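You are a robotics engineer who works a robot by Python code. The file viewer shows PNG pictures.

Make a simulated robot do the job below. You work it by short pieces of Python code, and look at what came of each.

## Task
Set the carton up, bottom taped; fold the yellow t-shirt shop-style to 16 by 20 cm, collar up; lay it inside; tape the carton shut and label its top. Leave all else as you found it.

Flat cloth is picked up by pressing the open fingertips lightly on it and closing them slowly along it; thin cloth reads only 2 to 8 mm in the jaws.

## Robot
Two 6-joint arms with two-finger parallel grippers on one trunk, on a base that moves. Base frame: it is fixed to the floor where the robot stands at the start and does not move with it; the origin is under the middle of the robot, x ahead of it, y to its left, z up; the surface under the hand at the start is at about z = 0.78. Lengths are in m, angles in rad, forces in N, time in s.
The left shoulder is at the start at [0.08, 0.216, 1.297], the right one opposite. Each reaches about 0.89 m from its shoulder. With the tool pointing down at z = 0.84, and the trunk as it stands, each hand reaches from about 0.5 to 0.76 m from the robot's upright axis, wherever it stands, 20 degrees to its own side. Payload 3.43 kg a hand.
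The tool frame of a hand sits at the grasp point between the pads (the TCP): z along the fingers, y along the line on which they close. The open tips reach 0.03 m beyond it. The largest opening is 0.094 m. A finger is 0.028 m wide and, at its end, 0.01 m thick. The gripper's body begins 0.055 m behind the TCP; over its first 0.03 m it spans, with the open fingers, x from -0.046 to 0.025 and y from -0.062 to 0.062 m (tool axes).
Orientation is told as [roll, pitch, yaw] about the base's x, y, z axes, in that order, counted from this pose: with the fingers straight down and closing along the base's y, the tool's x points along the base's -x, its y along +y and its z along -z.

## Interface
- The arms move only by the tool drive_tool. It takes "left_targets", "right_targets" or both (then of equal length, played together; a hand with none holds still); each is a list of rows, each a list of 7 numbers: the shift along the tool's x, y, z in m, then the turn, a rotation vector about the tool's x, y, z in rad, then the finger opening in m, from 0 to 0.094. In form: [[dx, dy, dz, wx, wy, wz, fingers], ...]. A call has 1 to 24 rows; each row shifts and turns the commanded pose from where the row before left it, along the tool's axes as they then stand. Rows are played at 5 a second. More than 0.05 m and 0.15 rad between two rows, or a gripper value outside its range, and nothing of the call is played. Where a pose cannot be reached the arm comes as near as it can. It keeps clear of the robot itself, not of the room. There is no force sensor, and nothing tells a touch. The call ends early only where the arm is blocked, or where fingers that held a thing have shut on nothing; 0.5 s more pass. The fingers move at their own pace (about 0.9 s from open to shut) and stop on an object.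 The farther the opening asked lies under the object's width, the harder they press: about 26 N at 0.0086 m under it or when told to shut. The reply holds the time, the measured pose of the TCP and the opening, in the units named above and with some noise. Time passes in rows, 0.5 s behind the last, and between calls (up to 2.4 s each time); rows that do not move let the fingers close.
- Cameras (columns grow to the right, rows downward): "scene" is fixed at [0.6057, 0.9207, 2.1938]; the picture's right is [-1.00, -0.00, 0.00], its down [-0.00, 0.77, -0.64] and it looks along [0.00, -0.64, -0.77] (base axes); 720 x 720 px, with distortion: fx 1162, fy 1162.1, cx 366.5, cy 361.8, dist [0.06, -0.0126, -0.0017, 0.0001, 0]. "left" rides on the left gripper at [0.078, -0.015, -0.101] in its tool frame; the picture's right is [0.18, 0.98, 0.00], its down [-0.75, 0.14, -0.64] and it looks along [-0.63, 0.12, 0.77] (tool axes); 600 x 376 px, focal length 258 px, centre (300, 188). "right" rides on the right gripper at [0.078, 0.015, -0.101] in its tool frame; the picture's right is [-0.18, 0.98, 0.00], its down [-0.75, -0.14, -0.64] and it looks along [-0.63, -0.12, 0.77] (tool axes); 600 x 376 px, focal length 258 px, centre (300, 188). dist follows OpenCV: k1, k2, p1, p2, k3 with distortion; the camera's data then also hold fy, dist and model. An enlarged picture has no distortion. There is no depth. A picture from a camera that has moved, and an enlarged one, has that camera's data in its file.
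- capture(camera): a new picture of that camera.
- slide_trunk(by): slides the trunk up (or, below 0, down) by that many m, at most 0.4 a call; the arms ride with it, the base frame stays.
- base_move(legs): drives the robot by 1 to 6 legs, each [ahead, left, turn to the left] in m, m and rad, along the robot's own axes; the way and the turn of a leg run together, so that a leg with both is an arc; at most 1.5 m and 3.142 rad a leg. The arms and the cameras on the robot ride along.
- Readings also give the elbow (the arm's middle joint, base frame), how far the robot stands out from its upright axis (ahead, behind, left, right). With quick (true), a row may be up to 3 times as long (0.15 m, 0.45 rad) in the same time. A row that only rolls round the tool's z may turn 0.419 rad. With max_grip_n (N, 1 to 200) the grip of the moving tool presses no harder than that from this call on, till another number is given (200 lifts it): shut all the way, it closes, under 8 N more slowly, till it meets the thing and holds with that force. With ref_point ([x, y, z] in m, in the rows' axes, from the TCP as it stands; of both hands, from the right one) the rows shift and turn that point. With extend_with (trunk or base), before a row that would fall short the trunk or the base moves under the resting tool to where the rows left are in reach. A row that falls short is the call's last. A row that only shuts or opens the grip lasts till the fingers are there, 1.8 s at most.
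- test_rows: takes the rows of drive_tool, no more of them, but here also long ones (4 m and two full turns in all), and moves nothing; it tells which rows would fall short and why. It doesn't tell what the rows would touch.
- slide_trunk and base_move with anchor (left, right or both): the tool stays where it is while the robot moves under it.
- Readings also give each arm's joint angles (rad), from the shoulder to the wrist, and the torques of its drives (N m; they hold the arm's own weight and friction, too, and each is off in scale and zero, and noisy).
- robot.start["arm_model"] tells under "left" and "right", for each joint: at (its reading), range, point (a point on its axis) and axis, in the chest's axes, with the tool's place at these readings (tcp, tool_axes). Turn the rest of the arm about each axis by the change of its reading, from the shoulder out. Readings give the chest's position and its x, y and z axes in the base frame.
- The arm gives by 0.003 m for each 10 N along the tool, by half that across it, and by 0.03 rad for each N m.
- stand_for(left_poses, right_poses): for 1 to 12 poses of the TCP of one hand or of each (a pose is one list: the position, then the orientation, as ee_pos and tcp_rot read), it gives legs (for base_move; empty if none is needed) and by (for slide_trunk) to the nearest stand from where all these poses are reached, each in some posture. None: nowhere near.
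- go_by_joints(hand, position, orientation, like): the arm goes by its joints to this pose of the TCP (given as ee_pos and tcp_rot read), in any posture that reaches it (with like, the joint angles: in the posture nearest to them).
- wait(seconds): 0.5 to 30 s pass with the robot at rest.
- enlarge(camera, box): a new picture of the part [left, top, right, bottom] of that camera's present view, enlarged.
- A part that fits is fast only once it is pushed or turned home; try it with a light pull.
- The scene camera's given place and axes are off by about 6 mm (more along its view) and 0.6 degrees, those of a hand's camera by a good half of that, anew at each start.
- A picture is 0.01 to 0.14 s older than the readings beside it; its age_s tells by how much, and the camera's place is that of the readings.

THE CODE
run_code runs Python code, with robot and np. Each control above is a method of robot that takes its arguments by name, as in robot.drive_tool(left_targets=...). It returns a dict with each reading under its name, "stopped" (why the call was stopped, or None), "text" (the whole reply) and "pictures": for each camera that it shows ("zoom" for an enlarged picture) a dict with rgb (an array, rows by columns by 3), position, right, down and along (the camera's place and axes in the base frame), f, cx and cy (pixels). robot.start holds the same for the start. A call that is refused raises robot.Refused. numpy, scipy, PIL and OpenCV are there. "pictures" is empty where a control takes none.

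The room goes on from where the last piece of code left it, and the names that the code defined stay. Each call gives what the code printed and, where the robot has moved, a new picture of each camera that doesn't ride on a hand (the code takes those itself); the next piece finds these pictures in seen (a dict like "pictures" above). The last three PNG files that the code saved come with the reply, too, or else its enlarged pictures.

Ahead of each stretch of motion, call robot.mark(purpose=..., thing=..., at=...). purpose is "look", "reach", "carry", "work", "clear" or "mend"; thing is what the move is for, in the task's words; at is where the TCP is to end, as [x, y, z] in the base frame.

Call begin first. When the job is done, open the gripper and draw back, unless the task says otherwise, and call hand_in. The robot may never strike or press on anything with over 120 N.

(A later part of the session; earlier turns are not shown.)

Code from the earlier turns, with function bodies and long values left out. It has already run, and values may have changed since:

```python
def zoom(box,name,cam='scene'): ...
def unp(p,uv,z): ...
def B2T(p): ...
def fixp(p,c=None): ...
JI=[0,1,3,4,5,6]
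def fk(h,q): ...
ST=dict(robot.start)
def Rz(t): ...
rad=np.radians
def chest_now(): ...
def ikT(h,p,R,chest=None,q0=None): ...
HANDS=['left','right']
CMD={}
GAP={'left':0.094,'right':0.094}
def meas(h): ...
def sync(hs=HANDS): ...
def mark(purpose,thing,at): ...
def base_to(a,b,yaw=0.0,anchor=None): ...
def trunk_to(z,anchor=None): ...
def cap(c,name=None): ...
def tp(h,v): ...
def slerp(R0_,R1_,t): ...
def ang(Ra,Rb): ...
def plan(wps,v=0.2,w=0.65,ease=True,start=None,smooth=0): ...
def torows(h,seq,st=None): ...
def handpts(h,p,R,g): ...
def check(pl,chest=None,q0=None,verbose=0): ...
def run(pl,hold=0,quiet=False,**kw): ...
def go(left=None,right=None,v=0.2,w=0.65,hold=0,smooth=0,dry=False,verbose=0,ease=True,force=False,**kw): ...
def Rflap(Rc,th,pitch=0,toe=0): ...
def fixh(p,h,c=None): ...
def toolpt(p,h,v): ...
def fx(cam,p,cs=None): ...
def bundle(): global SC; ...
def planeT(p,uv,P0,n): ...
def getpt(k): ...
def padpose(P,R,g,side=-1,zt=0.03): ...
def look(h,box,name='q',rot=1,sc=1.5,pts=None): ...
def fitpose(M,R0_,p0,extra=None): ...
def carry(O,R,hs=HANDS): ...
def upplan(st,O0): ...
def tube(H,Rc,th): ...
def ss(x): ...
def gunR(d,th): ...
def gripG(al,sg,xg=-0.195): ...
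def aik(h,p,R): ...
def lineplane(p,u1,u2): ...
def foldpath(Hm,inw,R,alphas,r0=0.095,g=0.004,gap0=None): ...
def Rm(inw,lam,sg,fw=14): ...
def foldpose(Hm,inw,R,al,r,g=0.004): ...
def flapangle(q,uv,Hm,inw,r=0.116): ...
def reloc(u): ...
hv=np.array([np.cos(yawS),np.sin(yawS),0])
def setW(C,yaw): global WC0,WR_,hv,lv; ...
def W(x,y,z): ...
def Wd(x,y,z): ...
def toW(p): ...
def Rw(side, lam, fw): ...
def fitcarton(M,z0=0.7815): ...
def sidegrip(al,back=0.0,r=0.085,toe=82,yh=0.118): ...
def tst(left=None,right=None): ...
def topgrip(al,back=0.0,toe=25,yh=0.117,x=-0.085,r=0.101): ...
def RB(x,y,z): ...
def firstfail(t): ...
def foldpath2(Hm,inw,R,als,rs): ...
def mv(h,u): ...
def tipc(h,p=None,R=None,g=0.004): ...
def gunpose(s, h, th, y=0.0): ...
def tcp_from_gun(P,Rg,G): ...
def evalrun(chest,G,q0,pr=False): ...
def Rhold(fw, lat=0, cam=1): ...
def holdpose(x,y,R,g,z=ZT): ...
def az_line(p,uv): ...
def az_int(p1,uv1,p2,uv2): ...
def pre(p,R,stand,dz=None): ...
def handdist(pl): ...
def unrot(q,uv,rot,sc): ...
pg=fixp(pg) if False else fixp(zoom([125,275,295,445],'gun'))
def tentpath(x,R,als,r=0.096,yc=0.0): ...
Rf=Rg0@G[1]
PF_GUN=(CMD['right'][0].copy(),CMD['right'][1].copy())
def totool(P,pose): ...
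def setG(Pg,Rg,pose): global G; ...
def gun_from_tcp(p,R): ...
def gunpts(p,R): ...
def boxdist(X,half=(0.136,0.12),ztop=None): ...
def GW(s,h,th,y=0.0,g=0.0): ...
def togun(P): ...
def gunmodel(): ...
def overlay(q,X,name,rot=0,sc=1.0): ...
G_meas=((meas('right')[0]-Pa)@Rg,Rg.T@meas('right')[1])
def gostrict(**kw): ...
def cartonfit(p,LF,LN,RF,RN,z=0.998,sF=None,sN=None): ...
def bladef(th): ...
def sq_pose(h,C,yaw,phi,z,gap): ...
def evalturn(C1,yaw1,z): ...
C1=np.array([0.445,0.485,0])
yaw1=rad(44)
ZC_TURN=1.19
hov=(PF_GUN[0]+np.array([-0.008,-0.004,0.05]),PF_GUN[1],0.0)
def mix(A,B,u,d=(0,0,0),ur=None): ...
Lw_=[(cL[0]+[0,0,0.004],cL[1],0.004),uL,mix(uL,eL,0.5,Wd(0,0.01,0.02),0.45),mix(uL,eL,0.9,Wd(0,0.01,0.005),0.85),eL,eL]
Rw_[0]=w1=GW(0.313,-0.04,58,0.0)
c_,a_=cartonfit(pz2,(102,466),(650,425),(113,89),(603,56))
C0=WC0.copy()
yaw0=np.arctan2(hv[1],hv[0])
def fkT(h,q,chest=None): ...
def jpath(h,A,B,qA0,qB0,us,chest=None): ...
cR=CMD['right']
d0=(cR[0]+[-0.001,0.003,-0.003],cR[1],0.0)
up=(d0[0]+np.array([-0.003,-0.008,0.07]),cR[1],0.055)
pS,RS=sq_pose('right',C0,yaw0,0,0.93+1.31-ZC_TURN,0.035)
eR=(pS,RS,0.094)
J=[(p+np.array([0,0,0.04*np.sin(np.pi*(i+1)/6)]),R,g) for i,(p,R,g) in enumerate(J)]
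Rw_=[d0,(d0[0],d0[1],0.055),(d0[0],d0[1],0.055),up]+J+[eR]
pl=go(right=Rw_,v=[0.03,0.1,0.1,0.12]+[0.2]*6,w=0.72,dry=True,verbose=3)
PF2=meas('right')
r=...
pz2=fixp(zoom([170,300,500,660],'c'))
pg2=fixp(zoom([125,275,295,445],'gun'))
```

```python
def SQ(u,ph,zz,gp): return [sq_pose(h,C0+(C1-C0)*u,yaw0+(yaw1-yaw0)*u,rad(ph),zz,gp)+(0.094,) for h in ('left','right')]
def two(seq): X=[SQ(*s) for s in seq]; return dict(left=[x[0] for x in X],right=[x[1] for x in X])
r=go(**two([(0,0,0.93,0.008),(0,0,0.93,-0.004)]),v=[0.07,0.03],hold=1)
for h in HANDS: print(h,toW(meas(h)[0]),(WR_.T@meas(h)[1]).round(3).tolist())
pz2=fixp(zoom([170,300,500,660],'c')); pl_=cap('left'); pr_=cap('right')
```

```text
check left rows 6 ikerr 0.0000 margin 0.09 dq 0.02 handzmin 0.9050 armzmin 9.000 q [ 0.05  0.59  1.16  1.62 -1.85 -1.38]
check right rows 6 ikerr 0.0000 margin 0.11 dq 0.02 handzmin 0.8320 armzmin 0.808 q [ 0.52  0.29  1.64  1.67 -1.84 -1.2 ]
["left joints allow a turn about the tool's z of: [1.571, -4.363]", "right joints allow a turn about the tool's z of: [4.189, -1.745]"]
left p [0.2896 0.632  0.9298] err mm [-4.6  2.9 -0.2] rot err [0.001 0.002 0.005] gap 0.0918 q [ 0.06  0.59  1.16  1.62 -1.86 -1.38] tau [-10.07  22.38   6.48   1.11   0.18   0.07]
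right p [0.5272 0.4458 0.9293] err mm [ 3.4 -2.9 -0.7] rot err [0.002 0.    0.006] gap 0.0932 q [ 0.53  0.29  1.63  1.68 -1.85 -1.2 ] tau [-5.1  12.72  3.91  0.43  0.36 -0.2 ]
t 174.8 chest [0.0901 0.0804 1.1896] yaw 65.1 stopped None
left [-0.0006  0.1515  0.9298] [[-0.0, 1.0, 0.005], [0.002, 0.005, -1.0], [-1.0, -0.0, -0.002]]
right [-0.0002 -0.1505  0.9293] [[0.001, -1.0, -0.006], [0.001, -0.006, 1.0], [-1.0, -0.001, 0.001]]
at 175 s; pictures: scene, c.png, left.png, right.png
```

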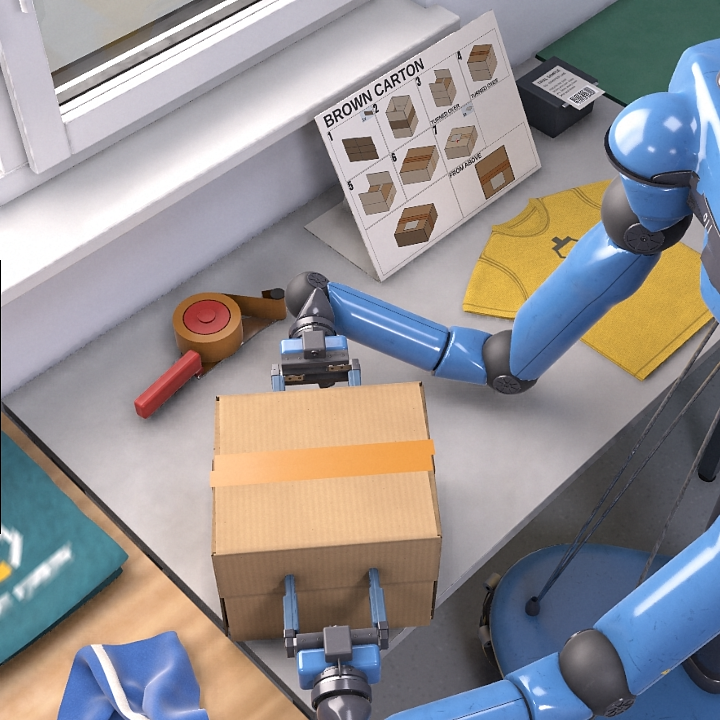

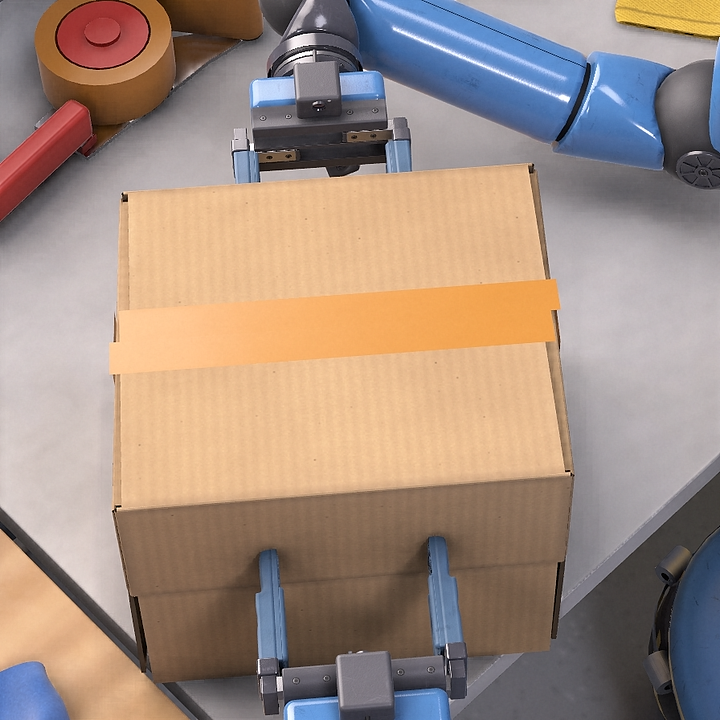

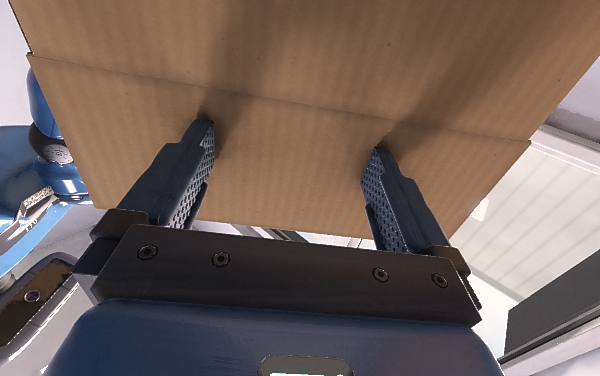

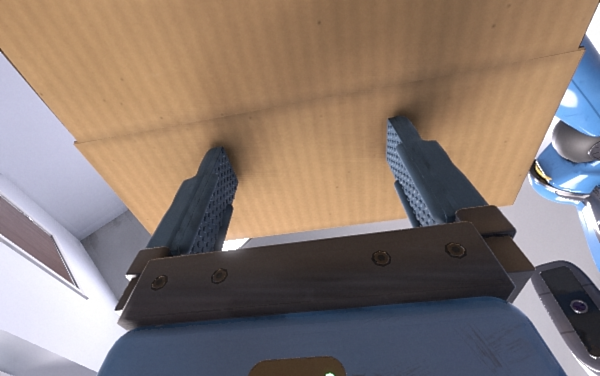

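```python
mark('work','turn the carton over',SQ(1,180,0.852,-0.004)[1][0])
r=go(**two([(0.1,0,0.975,-0.004),(0.2,10,1.0,-0.004)]),v=0.07,w=0.5)
pz2=fixp(zoom([170,300,500,660],'c')); pl_=cap('left'); pr_=cap('right')
```

```text
check left rows 7 ikerr 0.0001 margin 0.16 dq 0.11 handzmin 0.9109 armzmin 9.000 q [ 0.03  0.63  1.31  1.68 -1.84 -1.01]
check right rows 7 ikerr 0.0001 margin 0.17 dq 0.12 handzmin 0.8379 armzmin 0.808 q [ 0.55  0.33  1.81  1.73 -1.82 -0.8 ]
["left joints allow a turn about the tool's z of: [1.92, -4.014]", "right joints allow a turn about the tool's z of: [3.665, -2.094]"]
left p [0.3    0.6245 0.9994] err mm [-3.9  3.1 -0.6] rot err [-0.001  0.001  0.004] gap 0.0918 q [ 0.04  0.63  1.31  1.68 -1.84 -1.01] tau [-10.34  24.48   7.28   1.47   0.35   0.01]
right p [0.5324 0.4318 0.9991] err mm [ 3.9 -3.  -0.9] rot err [0.001 0.001 0.004] gap 0.0932 q [ 0.56  0.34  1.8   1.74 -1.83 -0.81] tau [-5.1  13.3   4.47  0.65  0.55 -0.2 ]
t 176.6 chest [0.0905 0.0807 1.1896] yaw 65.1 stopped None
at 177 s; pictures: scene, c.png, left.png, right.png
```

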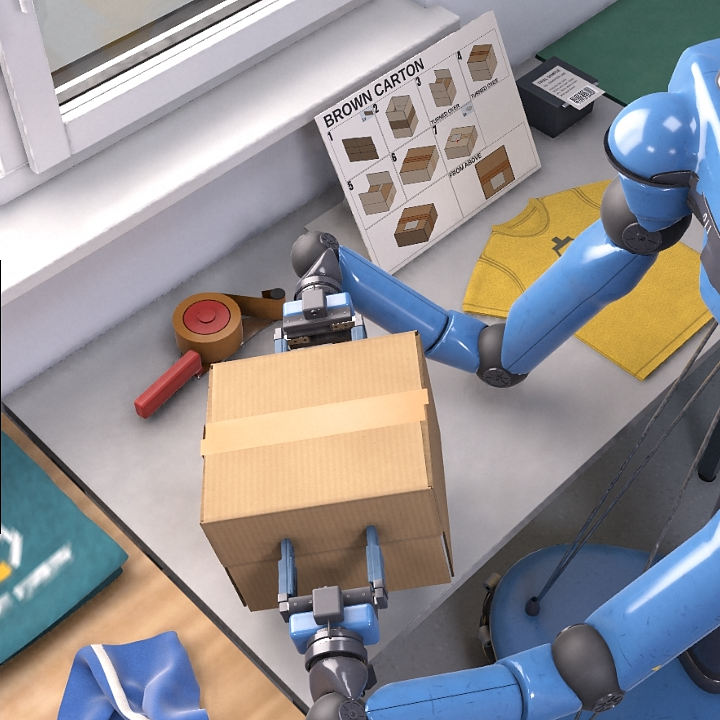

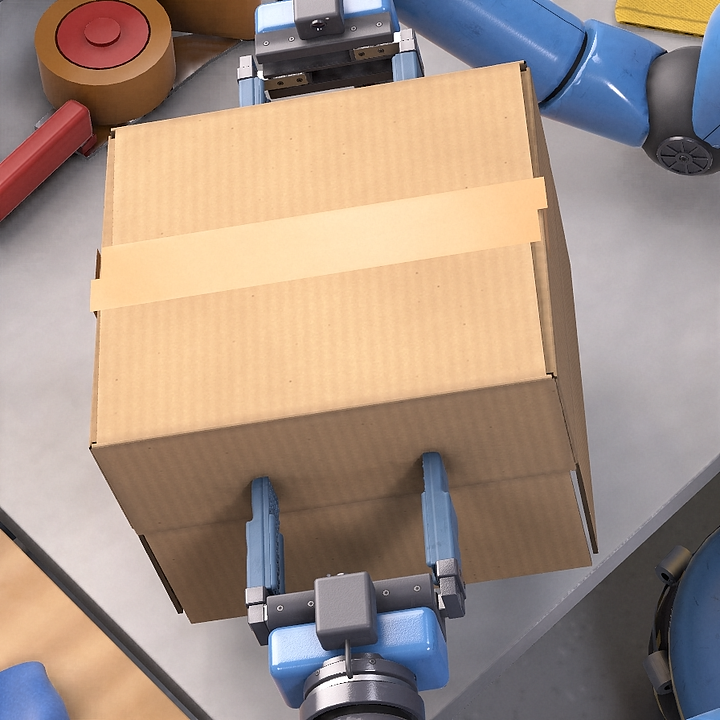

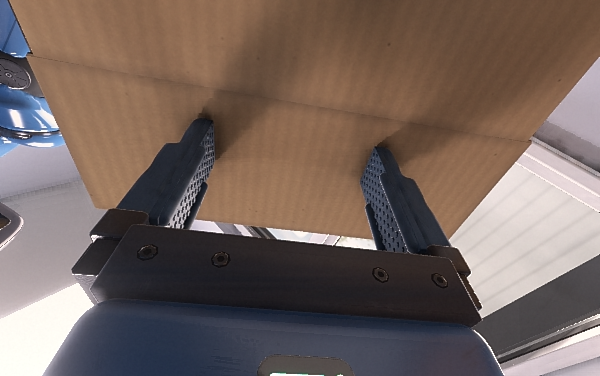

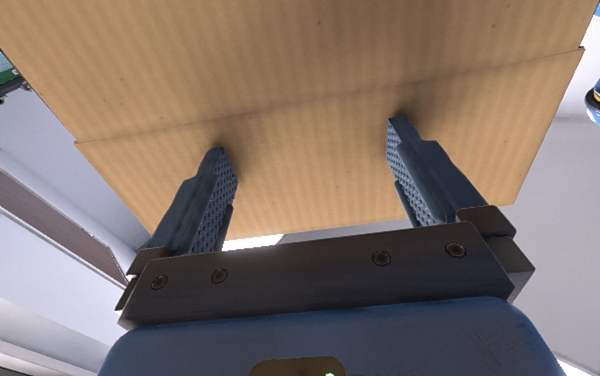

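```python
r=go(**two([(0.35,35,1.012,-0.004),(0.6,85,1.008,-0.004)]),v=0.07,w=0.68)
pz2=fixp(zoom([170,280,520,630],'c'))
```

```text
check left rows 11 ikerr 0.0001 margin 0.16 dq 0.14 handzmin 0.9440 armzmin 0.957 q [-0.02  0.65  1.3   1.68 -1.84  0.31]
check right rows 11 ikerr 0.0000 margin 0.18 dq 0.14 handzmin 0.9053 armzmin 0.809 q [ 0.63  0.3   1.89  1.76 -1.82  0.55]
["left joints allow a turn about the tool's z of: [3.316, -2.618]", "right joints allow a turn about the tool's z of: [2.443, -3.491]"]
left p [0.3196 0.6093 1.0074] err mm [-3.9  3.5 -0.6] rot err [0.006 0.001 0.003] gap 0.0918 q [-0.01  0.65  1.3   1.68 -1.85  0.31] tau [-10.95  23.56   7.34   1.58   0.59  -0.01]
right p [0.5417 0.4047 1.0075] err mm [ 4.1 -2.6 -0.5] rot err [0.005 0.003 0.005] gap 0.0932 q [ 0.64  0.3   1.88  1.77 -1.83  0.55] tau [-5.17 12.6   4.37  0.5   0.4  -0.14]
t 179.3 chest [0.0905 0.0807 1.1896] yaw 65.1 stopped None
at 179 s; pictures: scene, c.png
```

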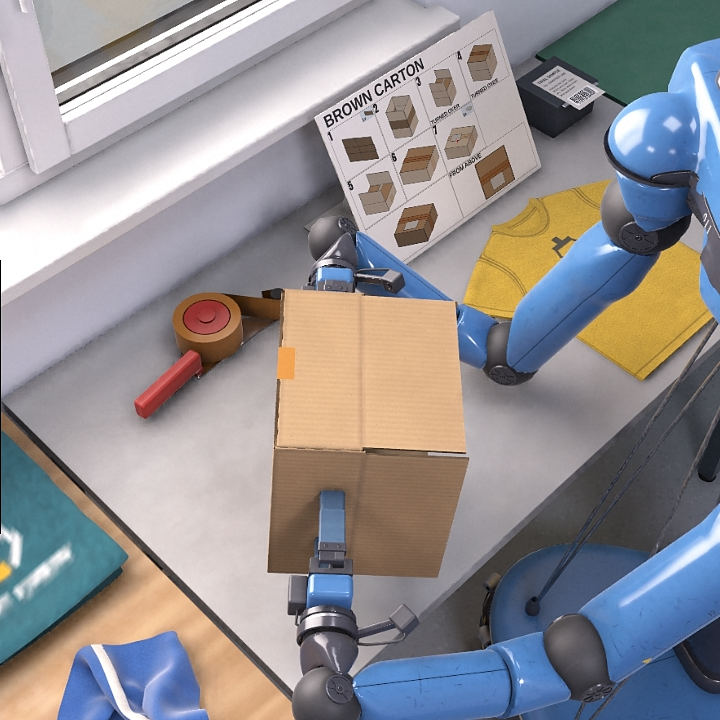

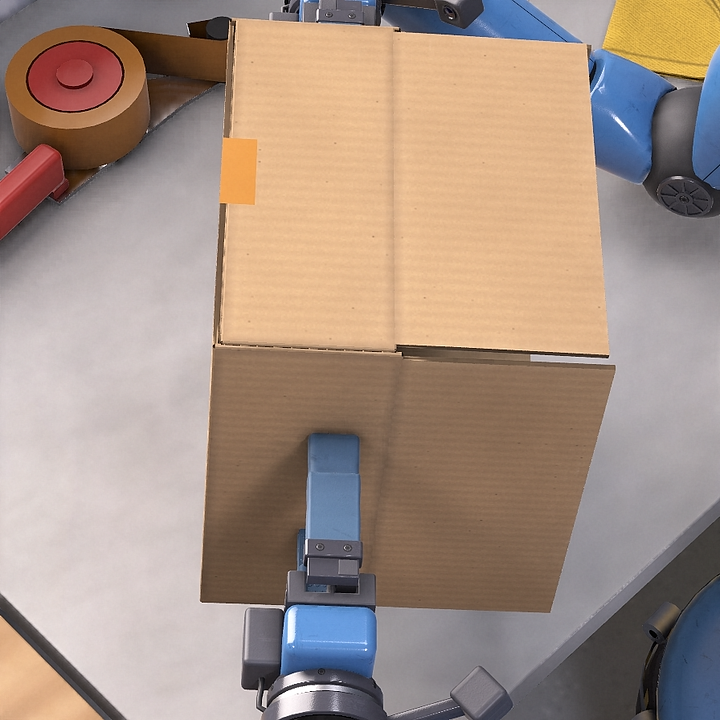

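```python
pz3=fixp(zoom([255,325,335,405],'c2')); pl_=cap('left'); pr_=cap('right')
p,R=meas('left'); n=-R[:,1] if R[2,1]<0 else R[:,1]
ctr=(meas('left')[0]+meas('right')[0])/2; P0=ctr+n*0.137; ax=-R[:,0]
for uv in [(222,170),(229,170),(257,170),(395,170),(240,139),(238,204)]:
    X=planeT(pz2,uv,P0,n); print(uv,np.round((X-ctr)@ax,4),np.round((X-ctr)@R[:,2],4))
```

```text
(222, 170) [0.0711] [-0.0007]
(229, 170) [0.0671] [-0.0005]
(257, 170) [0.0512] [0.0007]
(395, 170) [-0.0281] [0.0062]
(240, 139) [0.0617] [0.0235]
(238, 204) [0.0611] [-0.0253]
at 179 s; pictures: c2.png, left.png, right.png
```

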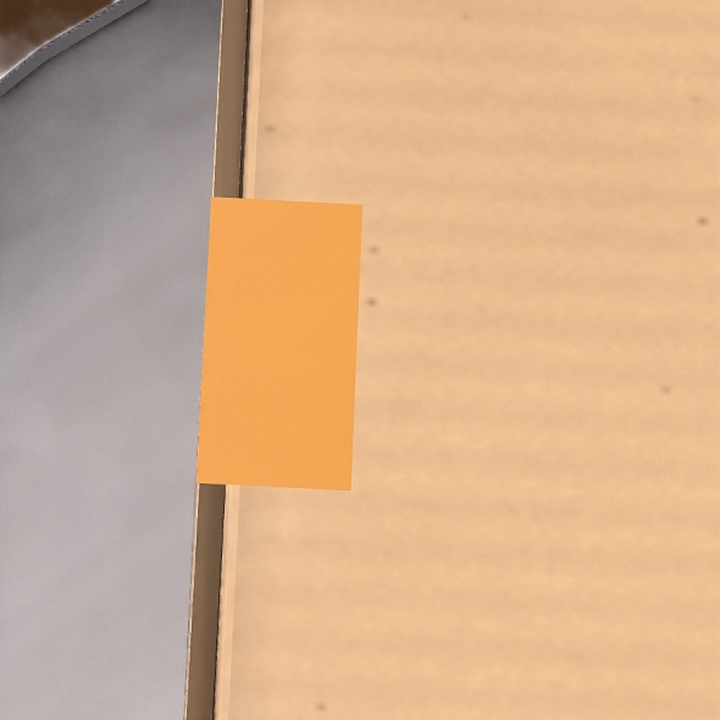

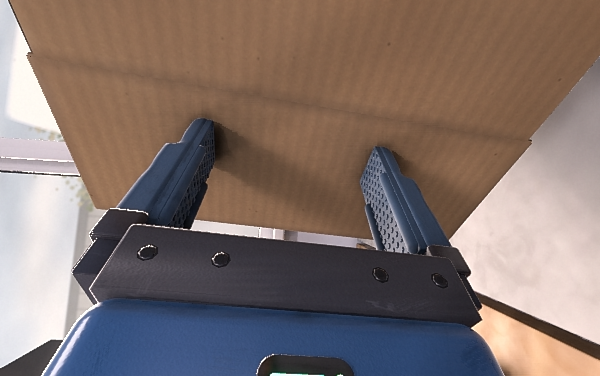

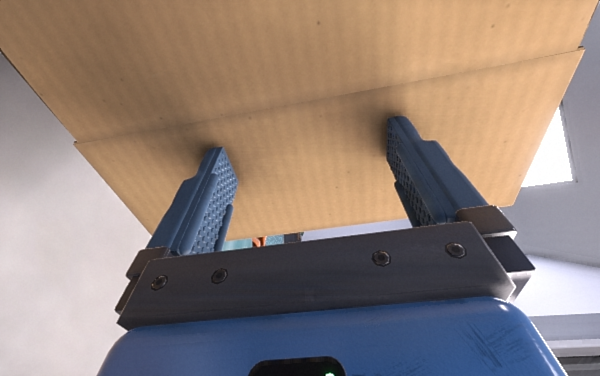

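```python
a=zoom([395,135,445,185],'k6'); b=zoom([460,35,505,85],'k4'); c_=zoom([355,165,405,220],'k5')
```

```text
at 179 s; pictures: k6.png, k4.png, k5.png
```

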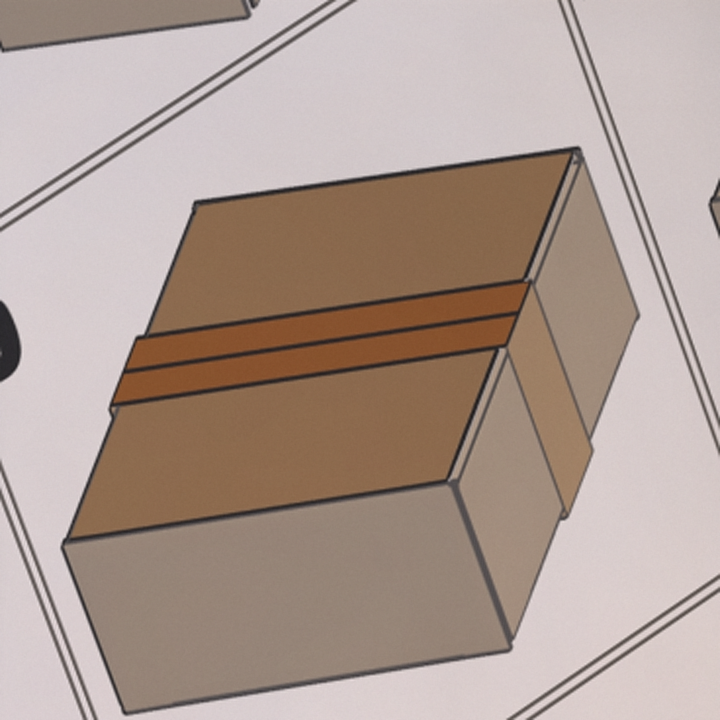

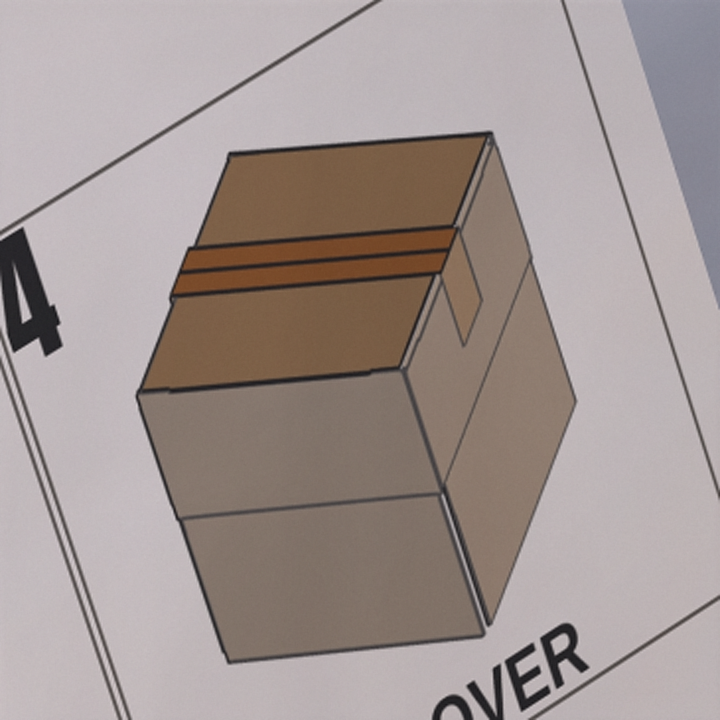

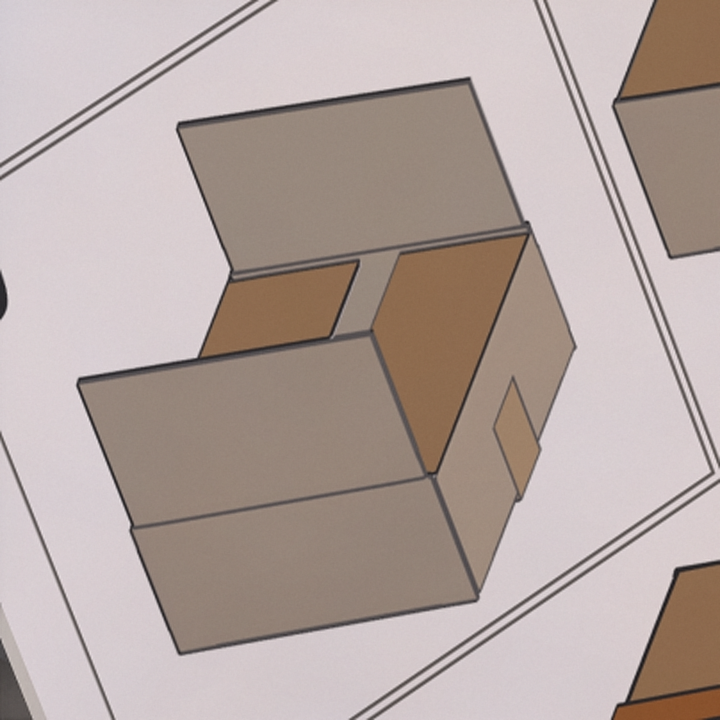

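```python
mark('mend','carton on its end, to lengthen the short tape end',SQ(1,90,0.9185,-0.004)[1][0])
r=go(**two([(0.85,90,0.965,-0.004),(1,90,0.93,-0.004),(1,90,0.9185,-0.004)]),v=[0.08,0.08,0.04],w=0.68)
pz2=fixp(zoom([200,300,550,650],'c'))
```

```text
check left rows 8 ikerr 0.0000 margin 0.14 dq 0.05 handzmin 0.8555 armzmin 0.873 q [-0.07  0.63  1.05  1.61 -1.87  0.12]
check right rows 8 ikerr 0.0001 margin 0.12 dq 0.04 handzmin 0.8555 armzmin 0.794 q [ 0.7   0.17  1.77  1.7  -1.88  0.39]
["left joints allow a turn about the tool's z of: [2.967, -2.793]", "right joints allow a turn about the tool's z of: [2.618, -3.316]"]
left p [0.3405 0.5926 0.9222] err mm [-3.   2.5  3.7] rot err [0.013 0.003 0.006] gap 0.0922 q [-0.06  0.64  1.06  1.6  -1.87  0.12] tau [-10.54  17.06   4.39  -0.14  -0.1    0.02]
right p [0.5506 0.3753 0.9195] err mm [ 4.2 -4.7  1. ] rot err [0.012 0.008 0.002] gap 0.0932 q [ 0.72  0.17  1.76  1.71 -1.89  0.38] tau [-6.23  9.07  3.94 -0.18 -0.35 -0.22]
t 181.5 chest [0.0901 0.0791 1.1898] yaw 65.1 stopped None
at 182 s; pictures: scene, c.png
```

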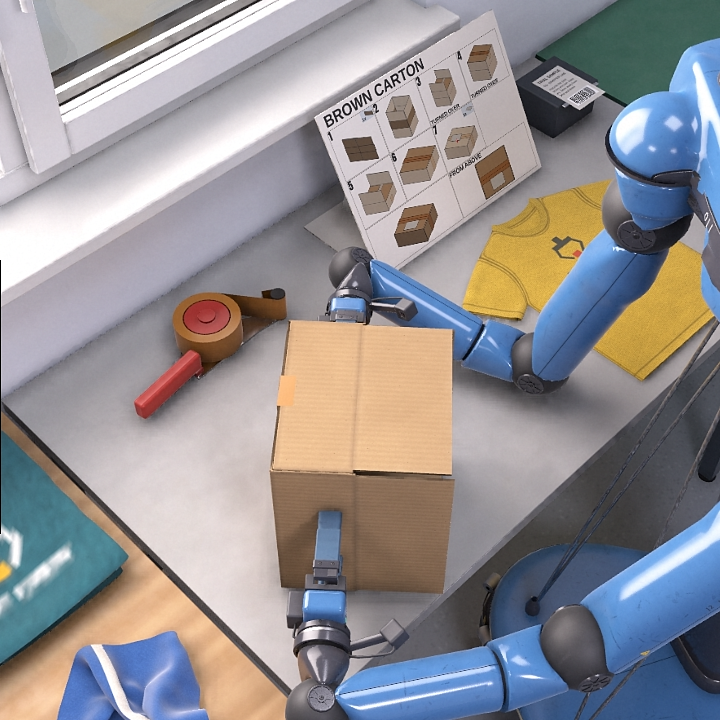

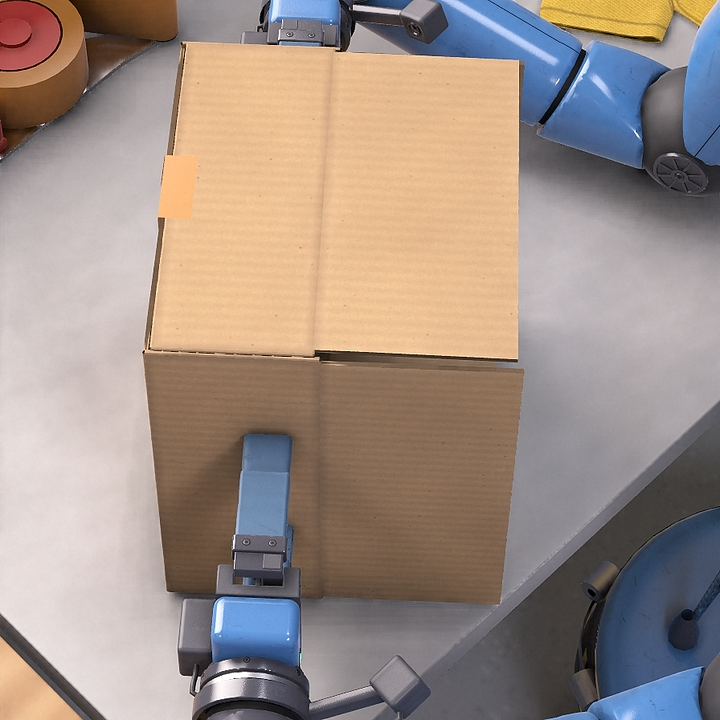

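```python
def gunpose_from(p,uv_roller,uv_hub,uv_hend):
    A=np.array([B2T(unp(pg,u,z))[0] for u,z in(((631,84),0.835),((330,179),0.838),((49,557),0.8245))])
    B=np.array([B2T(unp(p,u,z))[0] for u,z in((uv_roller,0.835),(uv_hub,0.838),(uv_hend,0.8245))])
    a=A-A.mean(0); b=B-B.mean(0); th=np.arctan2((a[:,0]*b[:,1]-a[:,1]*b[:,0]).sum(),(a[:,:2]*b[:,:2]).sum()); R=Rz(th); t=B.mean(0)-R@A.mean(0)
    print('gun moved',(B.mean(0)-A.mean(0)).round(4),'turned',round(np.degrees(th),2),'res',np.abs(A@R.T+t-B).max().round(4)); return R,t
PF1=(np.array([0.7912,0.4965,0.821]),Rf.copy())
Rm,tm=gunpose_from(pg2,(646,78),(344,170),(61,546))
pf2=(Rm@PF1[0]+tm,Rm@PF1[1]); print(pf2[0],PF2[0])
rel=SQ(1,90,0.9215,0.012); relR=SQ(1,90,0.935,0.022)[1]
hov=(pf2[0]+np.array([-0.003,-0.008,0.06]),pf2[1],0.05)
J=jpath('right',relR,hov,ST['right_joint angles'],[0.5,0.6,0,1.2,0.4,-1.7,2.0],[0.25,0.5,0.75])
J=[(p+np.array([0,0,0.03*np.sin(np.pi*(i+1)/4)]),R,g) for i,(p,R,g) in enumerate(J)]
Rw_=[SQ(1,90,0.9215,0.008)[1],relR]+J+[hov,(pf2[0],pf2[1],0.05)]
Lw_=[SQ(1,90,0.9215,0.008)[0]]+[rel[0]]*6
pl=go(left=Lw_,right=Rw_,v=[0.04,0.1,0.2,0.2,0.2,0.2,0.09],w=0.72,dry=True,verbose=3)
```

```text
gun moved [-0.0001 -0.0063  0.    ] turned -0.5 res 0.0003
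[0.7916 0.4903 0.821 ] [0.7922 0.4908 0.8219]
jpath [ 0.76  0.21  1.77  1.73 -1.93  0.44] [ 0.53  0.81  1.2   0.41 -1.8   2.13]
   left 0 [0.341 0.593 0.919] q [-0.06  0.64  1.04  1.6  -1.87  0.11] e0.000 elb [0.05 0.46 0.92] wr [0.2  0.74 0.92]
   left 3 [0.332 0.602 0.922] q [-0.04  0.66  1.02  1.61 -1.89  0.11] e0.000 elb [0.04 0.47 0.93] wr [0.19 0.75 0.92]
   left 6 [0.332 0.602 0.922] q [-0.04  0.66  1.02  1.61 -1.89  0.11] e0.000 elb [0.04 0.47 0.93] wr [0.19 0.75 0.92]
   left 9 [0.332 0.602 0.922] q [-0.04  0.66  1.02  1.61 -1.89  0.11] e0.000 elb [0.04 0.47 0.93] wr [0.19 0.75 0.92]
   left 12 [0.332 0.602 0.922] q [-0.04  0.66  1.02  1.61 -1.89  0.11] e0.000 elb [0.04 0.47 0.93] wr [0.19 0.75 0.92]
   left 15 [0.332 0.602 0.922] q [-0.04  0.66  1.02  1.61 -1.89  0.11] e0.000 elb [0.04 0.47 0.93] wr [0.19 0.75 0.92]
   left 18 [0.332 0.602 0.922] q [-0.04  0.66  1.02  1.61 -1.89  0.11] e0.000 elb [0.04 0.47 0.93] wr [0.19 0.75 0.92]
   left 21 [0.332 0.602 0.922] q [-0.04  0.66  1.02  1.61 -1.89  0.11] e0.000 elb [0.04 0.47 0.93] wr [0.19 0.75 0.92]
   left 22 [0.332 0.602 0.922] q [-0.04  0.66  1.02  1.61 -1.89  0.11] e0.000 elb [0.04 0.47 0.93] wr [0.19 0.75 0.92]
check left rows 23 ikerr 0.0001 margin 0.11 dq 0.03 handzmin 0.8565 armzmin 0.874 q [-0.04  0.66  1.02  1.61 -1.89  0.11]
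   right 0 [0.549 0.377 0.919] q [ 0.71  0.17  1.76  1.7  -1.89  0.39] e0.000 elb [0.41 0.1  0.84] wr [0.69 0.23 0.92]
   right 3 [0.577 0.372 0.932] q [ 0.75  0.24  1.76  1.66 -1.91  0.55] e0.000 elb [0.43 0.11 0.85] wr [0.71 0.22 0.94]
   right 6 [0.617 0.408 0.923] q [ 0.71  0.36  1.68  1.44 -1.9   0.9 ] e0.000 elb [0.47 0.13 0.86] wr [0.74 0.25 0.98]
   right 9 [0.658 0.436 0.912] q [ 0.67  0.48  1.6   1.2  -1.89  1.22] e0.000 elb [0.5  0.15 0.88] wr [0.76 0.28 1.01]
   right 12 [0.701 0.457 0.9  ] q [ 0.62  0.59  1.49  0.95 -1.88  1.53] e0.000 elb [0.52 0.17 0.91] wr [0.78 0.32 1.03]
   right 15 [0.745 0.473 0.888] q [ 0.58  0.7   1.36  0.68 -1.85  1.82] e0.000 elb [0.54 0.2  0.94] wr [0.79 0.36 1.05]
   right 18 [0.787 0.482 0.881] q [ 0.53  0.8   1.21  0.41 -1.8   2.12] e0.000 elb [0.55 0.22 0.96] wr [0.8  0.4  1.07]
   right 21 [0.791 0.489 0.83 ] q [ 0.52  0.78  1.08  0.4  -1.66  2.08] e0.000 elb [0.55 0.22 0.96] wr [0.81 0.4  1.02]
   right 22 [0.792 0.49  0.821] q [ 0.52  0.78  1.05  0.39 -1.64  2.07] e0.000 elb [0.55 0.22 0.96] wr [0.81 0.41 1.01]
check right rows 23 ikerr 0.0001 margin 0.08 dq 0.12 handzmin 0.7879 armzmin 0.795 q [ 0.52  0.78  1.05  0.39 -1.64  2.07]
at 182 s; pictures: none, as the robot has not moved
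```

```python
mark('mend','tape gun, to lengthen the short tape end',pf2[0])
r=go(left=Lw_,right=Rw_,v=[0.04,0.1,0.2,0.2,0.2,0.2,0.09],w=0.72)
pz2=fixp(zoom([200,300,550,650],'c')); qR=look('right',[150,0,450,250],'qr',rot=0,sc=1.3)
```

```text
check left rows 23 ikerr 0.0001 margin 0.11 dq 0.03 handzmin 0.8565 armzmin 0.874 q [-0.04  0.66  1.02  1.61 -1.89  0.11]
check right rows 23 ikerr 0.0001 margin 0.08 dq 0.12 handzmin 0.7879 armzmin 0.795 q [ 0.52  0.78  1.05  0.39 -1.64  2.07]
["left joints allow a turn about the tool's z of: [2.967, -2.793]", "right joints allow a turn about the tool's z of: [0.873, -5.061]"]
left p [0.333  0.6011 0.921 ] err mm [ 0.5 -0.4 -0.5] rot err [-0.001 -0.004  0.004] gap 0.094 q [-0.04  0.65  1.03  1.61 -1.89  0.11] tau [-0.49 25.1   7.    1.17  0.17  0.09]
right p [0.7911 0.4922 0.8196] err mm [-0.5  1.8 -1.4] rot err [-0.002  0.002  0.005] gap 0.0504 q [ 0.52  0.78  1.05  0.4  -1.64  2.06] tau [-0.63 21.2   5.1   0.02  0.02 -0.2 ]
t 186.5 chest [0.0905 0.0806 1.1896] yaw 65.1 stopped None
at 186 s; pictures: scene, c.png, qr.png
```

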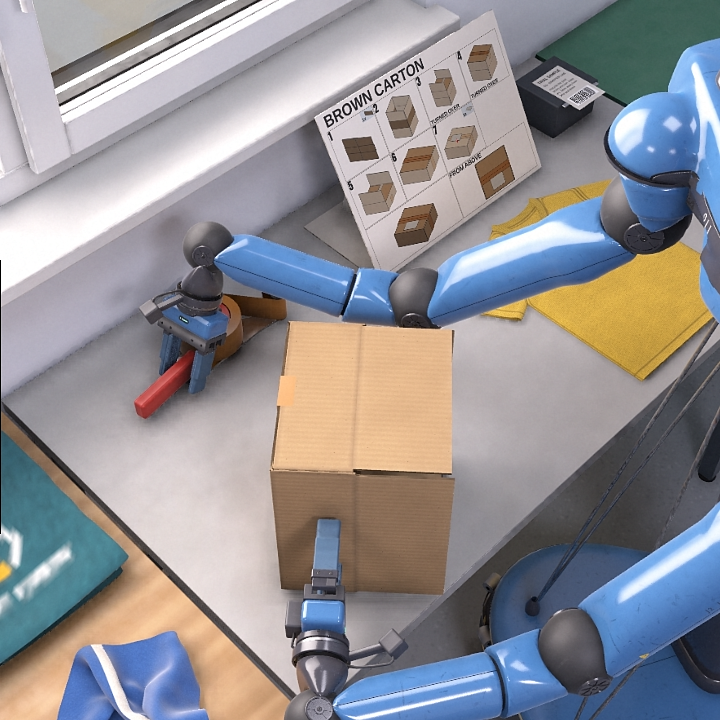

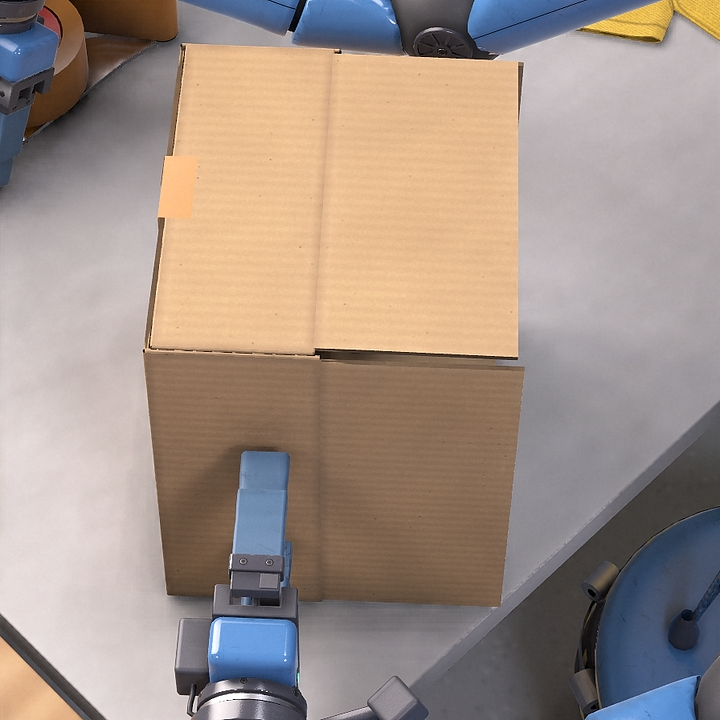

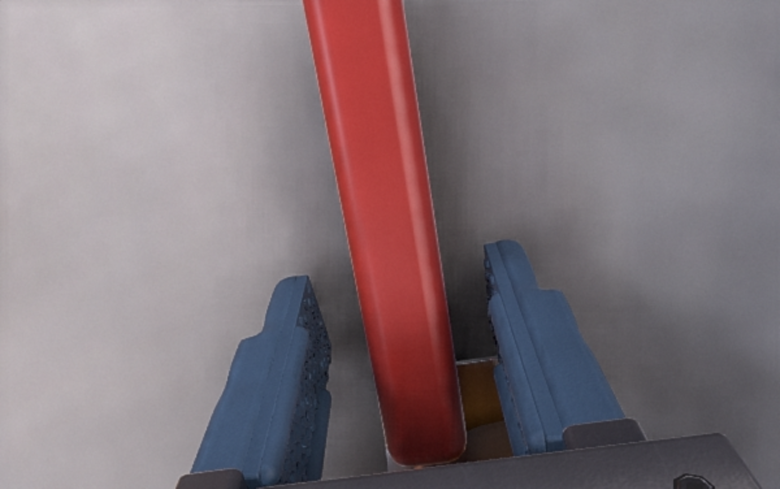

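```python
setW(C1,yaw1); ZT=1.054
E=[toW(B2T(unp(pz2,uv,ZT))[0]) for uv in [(151,349),(184,44),(316,355),(335,50),(161,217),(167,156),(193,218),(198,156)]]
for e in E: print(e.round(4))
dirx=(E[0]-E[2])+(E[1]-E[3]); diry=(E[0]-E[1])+(E[2]-E[3]); da=np.arctan2(-diry[0],diry[1]); print(np.degrees(da),np.degrees(np.arctan2(dirx[1],dirx[0])))
m=(E[4]+E[5])/2
setW(W(m[0]-0.071,m[1],0),yaw1+da); LH=0.071; print(WC0,np.degrees(yaw1+da))
def boxd2(X):
    w=toW(X); d=np.stack([np.abs(w[:,0]+0.04)-0.112,np.abs(w[:,1])-0.122,w[:,2]-ZT],1)
    return np.where((d>0).any(1),np.linalg.norm(np.maximum(d,0),axis=1),d.max(1)).min()
c0=CMD['right']+(0.0,); up=(c0[0]+np.array([-0.012,-0.004,0.07]),c0[1],0.0); e1=GW(0.0,0.04,82,-0.01); e2=GW(0.012,0.024,80)
Rw_=[up,mix(up,e1,0.5,Wd(0.02,-0.03,0.04),0.5),mix(up,e1,0.8,Wd(0.02,-0.02,0.035),0.82),e1,e2]
GAP['right']=0.0
pl=go(right=Rw_,v=[0.12,0.22,0.22,0.18,0.08],w=0.68,smooth=1,dry=True,verbose=3)
print([(round(boxd2(gunpts(p,R)),3)) for p,R,g in pl['right']])
q=check(pl)['right'][0]
for a in [(0.068,0.01,80),(0.075,0.01,115),(0.08,0.01,128),(0.08,0.01,140)]:
    p,R,g=GW(*a); q,e,P=ikT('right',p,R,None,q); print(a,q[JI].round(2),round(e,4),round(boxd2(gunpts(p,R)[16:]),4))
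```

```text
[0.0658 0.1147 1.054 ]
[ 0.0689 -0.1235  1.054 ]
[-0.0298  0.1141  1.054 ]
[-0.0283 -0.1232  1.054 ]
[0.0696 0.0179 1.054 ]
[ 0.0707 -0.03    1.054 ]
[0.0502 0.0176 1.054 ]
[ 0.0516 -0.0309  1.054 ]
0.5462858849464539 0.096919003256345
[0.4486 0.48   0.    ] 44.54628588494646
   right 0 [0.789 0.489 0.835] q [ 0.52  0.78  1.11  0.4  -1.69  2.09] e0.000 elb [0.55 0.22 0.96] wr [0.81 0.4  1.02]
   right 3 [0.771 0.487 0.91 ] q [ 0.53  0.8   1.3   0.48 -1.87  2.17] e0.000 elb [0.55 0.23 0.96] wr [0.79 0.39 1.09]
   right 6 [0.729 0.492 1.019] q [ 0.59  0.82  1.48  0.94 -1.93  2.31] e0.000 elb [0.57 0.21 0.97] wr [0.79 0.35 1.15]
   right 9 [0.683 0.497 1.128] q [ 0.61  0.85  1.57  1.35 -1.82  2.45] e0.000 elb [0.58 0.21 0.98] wr [0.78 0.33 1.19]
   right 12 [0.623 0.509 1.214] q [ 0.55  0.84  1.66  1.65 -1.59  2.49] e0.000 elb [0.56 0.22 0.97] wr [0.75 0.35 1.21]
   right 15 [0.544 0.518 1.276] q [ 0.41  0.78  1.78  1.84 -1.31  2.41] e0.000 elb [0.53 0.25 0.96] wr [0.68 0.39 1.2 ]
   right 18 [0.498 0.515 1.275] q [ 0.33  0.7   1.88  1.87 -1.23  2.34] e0.000 elb [0.5  0.25 0.94] wr [0.64 0.4  1.19]
check right rows 19 ikerr 0.0000 margin 0.08 dq 0.16 handzmin 0.8023 armzmin 0.892 q [ 0.33  0.7   1.88  1.87 -1.23  2.34]
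[np.float64(0.174), np.float64(0.171), np.float64(0.166), np.float64(0.156), np.float64(0.143), np.float64(0.128), np.float64(0.115), np.float64(0.102), np.float64(0.09), np.float64(0.081), np.float64(0.061), np.float64(0.047), np.float64(0.028), np.float64(0.019), np.float64(0.011), np.float64(0.014), np.float64(0.021), np.float64(0.018), np.float64(0.012)]
check right rows 19 ikerr 0.0000 margin 0.08 dq 0.16 handzmin 0.8023 armzmin 0.892 q [ 0.33  0.7   1.88  1.87 -1.23  2.34]
(0.068, 0.01, 80) [ 0.33  0.58  2.09  1.84 -1.2   2.43] 0.0 0.0258
(0.075, 0.01, 115) [ 0.33  0.61  1.88  1.67 -1.11  2.89] 0.0 0.0099
(0.08, 0.01, 128) [ 0.33  0.59  1.83  1.59 -1.1   3.  ] 0.0201 0.0037
(0.08, 0.01, 140) [ 0.33  0.58  1.78  1.52 -1.1   3.  ] 0.0668 -0.0036
at 186 s; pictures: none, as the robot has not moved
```

```python
cR=CMD['right']
r=run({'right':[(cR[0],cR[1],0.0)]},quiet=True); PF3=meas('right'); PF3c=CMD['right']
r=trunk_to(1.36)
c0=CMD['right']+(0.0,); e1=GW(0.0,0.045,82,-0.01); e2=GW(0.012,0.024,80)
Rw_=[mix(c0,e1,0.4,Wd(0.0,-0.03,0.045),0.42),mix(c0,e1,0.75,Wd(0.02,-0.03,0.045),0.8),e1,e2]
pl=go(right=Rw_,v=[0.22,0.22,0.18,0.08],w=0.68,smooth=1,dry=True,verbose=3)
print([(round(boxd2(gunpts(p,R)),3)) for p,R,g in pl['right']])
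q=check(pl)['right'][0]
for a in [(0.068,0.01,80),(0.075,0.01,115),(0.08,0.01,128),(0.08,0.01,140)]:
    p,R,g=GW(*a); q,e,P=ikT('right',p,R,None,q); print(a,q[JI].round(2),round(e,4))
```

```text
["right joints allow a turn about the tool's z of: [0.873, -5.061]"]
left p [0.3335 0.6008 1.0906] err mm [0. 0. 0.] rot err [0. 0. 0.] gap 0.094 q [-0.04  0.64  1.04  1.61 -1.89  0.12] tau [-0.29 25.78  7.36  1.15  0.12  0.11]
right p [0.7908 0.4925 0.9891] err mm [0. 0. 0.] rot err [0. 0. 0.] gap 0.0263 q [ 0.52  0.78  1.06  0.4  -1.64  2.07] tau [-1.03 23.7   5.95  0.19 -0.05 -0.27]
t 190.0 chest [0.0914 0.0813 1.3598] yaw 65.1 stopped None
   right 0 [0.781 0.491 1.008] q [ 0.53  0.75  1.15  0.46 -1.69  2.07] e0.000 elb [0.55 0.22 1.12] wr [0.8  0.4  1.19]
   right 3 [0.736 0.486 1.093] q [ 0.6   0.69  1.39  0.88 -1.81  2.12] e0.000 elb [0.54 0.19 1.1 ] wr [0.8  0.34 1.23]
   right 6 [0.689 0.487 1.174] q [ 0.63  0.66  1.52  1.29 -1.79  2.2 ] e0.000 elb [0.54 0.18 1.1 ] wr [0.79 0.32 1.25]
   right 9 [0.642 0.5   1.237] q [ 0.58  0.62  1.56  1.62 -1.65  2.18] e0.000 elb [0.53 0.19 1.09] wr [0.77 0.34 1.24]
   right 12 [0.567 0.514 1.281] q [ 0.45  0.53  1.66  1.88 -1.47  2.09] e0.000 elb [0.49 0.2  1.07] wr [0.7  0.38 1.22]
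   right 15 [0.504 0.516 1.282] q [ 0.34  0.43  1.74  1.98 -1.38  1.95] e0.000 elb [0.45 0.19 1.04] wr [0.65 0.4  1.19]
   right 16 [0.498 0.515 1.275] q [ 0.33  0.41  1.75  1.98 -1.38  1.93] e0.000 elb [0.44 0.19 1.04] wr [0.64 0.4  1.19]
check right rows 17 ikerr 0.0001 margin 0.18 dq 0.14 handzmin 0.9745 armzmin 0.996 q [ 0.33  0.41  1.75  1.98 -1.38  1.93]
[np.float64(0.167), np.float64(0.152), np.float64(0.136), np.float64(0.12), np.float64(0.11), np.float64(0.109), np.float64(0.094), np.float64(0.084), np.float64(0.067), np.float64(0.051), np.float64(0.028), np.float64(0.025), np.float64(0.022), np.float64(0.026), np.float64(0.025), np.float64(0.019), np.float64(0.012)]
check right rows 17 ikerr 0.0001 margin 0.18 dq 0.14 handzmin 0.9745 armzmin 0.996 q [ 0.33  0.41  1.75  1.98 -1.38  1.93]
(0.068, 0.01, 80) [ 0.32  0.25  1.94  1.97 -1.36  1.96] 0.0
(0.075, 0.01, 115) [ 0.33  0.35  1.7   1.86 -1.2   2.41] 0.0
(0.08, 0.01, 128) [ 0.33  0.36  1.61  1.81 -1.16  2.58] 0.0
(0.08, 0.01, 140) [ 0.33  0.37  1.53  1.75 -1.13  2.72] 0.0
at 190 s; pictures: scene
```

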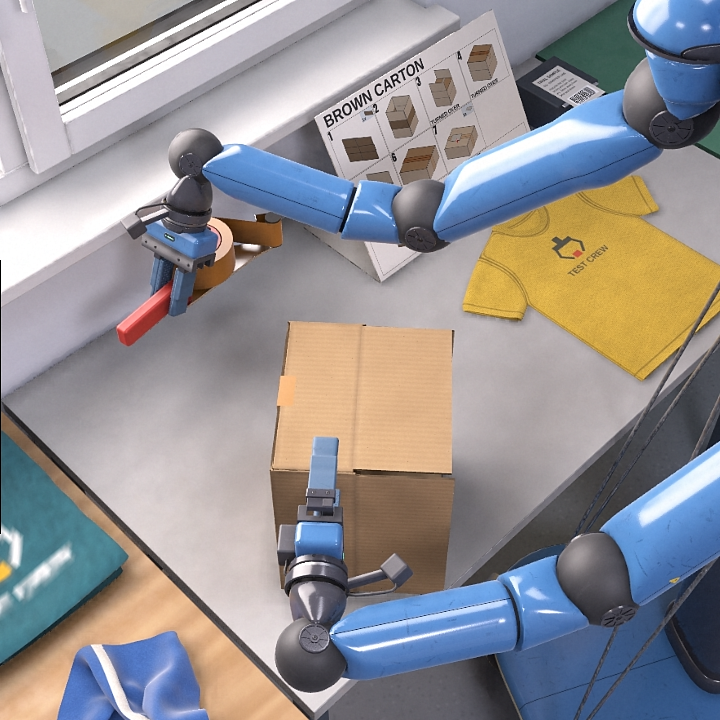

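```python
G=G_meas
e1=GW(0.0,0.045,82,-0.01); e2=GW(0.012,0.024,80)
Rw_=[mix(c0,e1,0.4,Wd(0.0,-0.03,0.045),0.42),mix(c0,e1,0.75,Wd(0.02,-0.03,0.045),0.8),e1,e2]
mark('mend','lengthen the short tape end',GW(0.07,0.01,80)[0])
r=go(right=Rw_,v=[0.22,0.22,0.18,0.08],w=0.68,smooth=1)
P,Rg=gun_from_tcp(*meas('right')); print(toW(P),(WR_.T@Rg).round(3))
X=gunmodel()@Rg.T+P
pg3=fixp(zoom([200,270,360,430],'gun')); overlay(pg3,X,'gun',0,1.2)
pl_=fixh(cap('left'),'left'); overlay(pl_,X,'left',1,2)
```

```text
check right rows 16 ikerr 0.0000 margin 0.18 dq 0.15 handzmin 0.9757 armzmin 0.995 q [ 0.34  0.4   1.77  1.96 -1.38  1.95]
["right joints allow a turn about the tool's z of: [1.047, -4.887]"]
left p [0.333  0.6008 1.0914] err mm [-0.4 -0.   0.8] rot err [ 0.001 -0.001  0.   ] gap 0.094 q [-0.04  0.64  1.04  1.61 -1.89  0.12] tau [-0.65 24.69  7.05  1.05  0.09  0.  ]
right p [0.4997 0.5119 1.2745] err mm [ 1.2 -0.4  1.6] rot err [-0.005  0.003 -0.002] gap 0.0263 q [ 0.34  0.4   1.77  1.96 -1.38  1.96] tau [-0.64 16.9   4.9   1.05  0.49 -0.37]
t 193.7 chest [0.0907 0.0812 1.3599] yaw 65.1 stopped None
[ 0.0584 -0.0015  1.0796] [[ 0.168  0.986 -0.002]
 [-0.002 -0.002 -1.   ]
 [-0.986  0.168  0.002]]
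at 194 s; pictures: scene, gun.png, left.png
```

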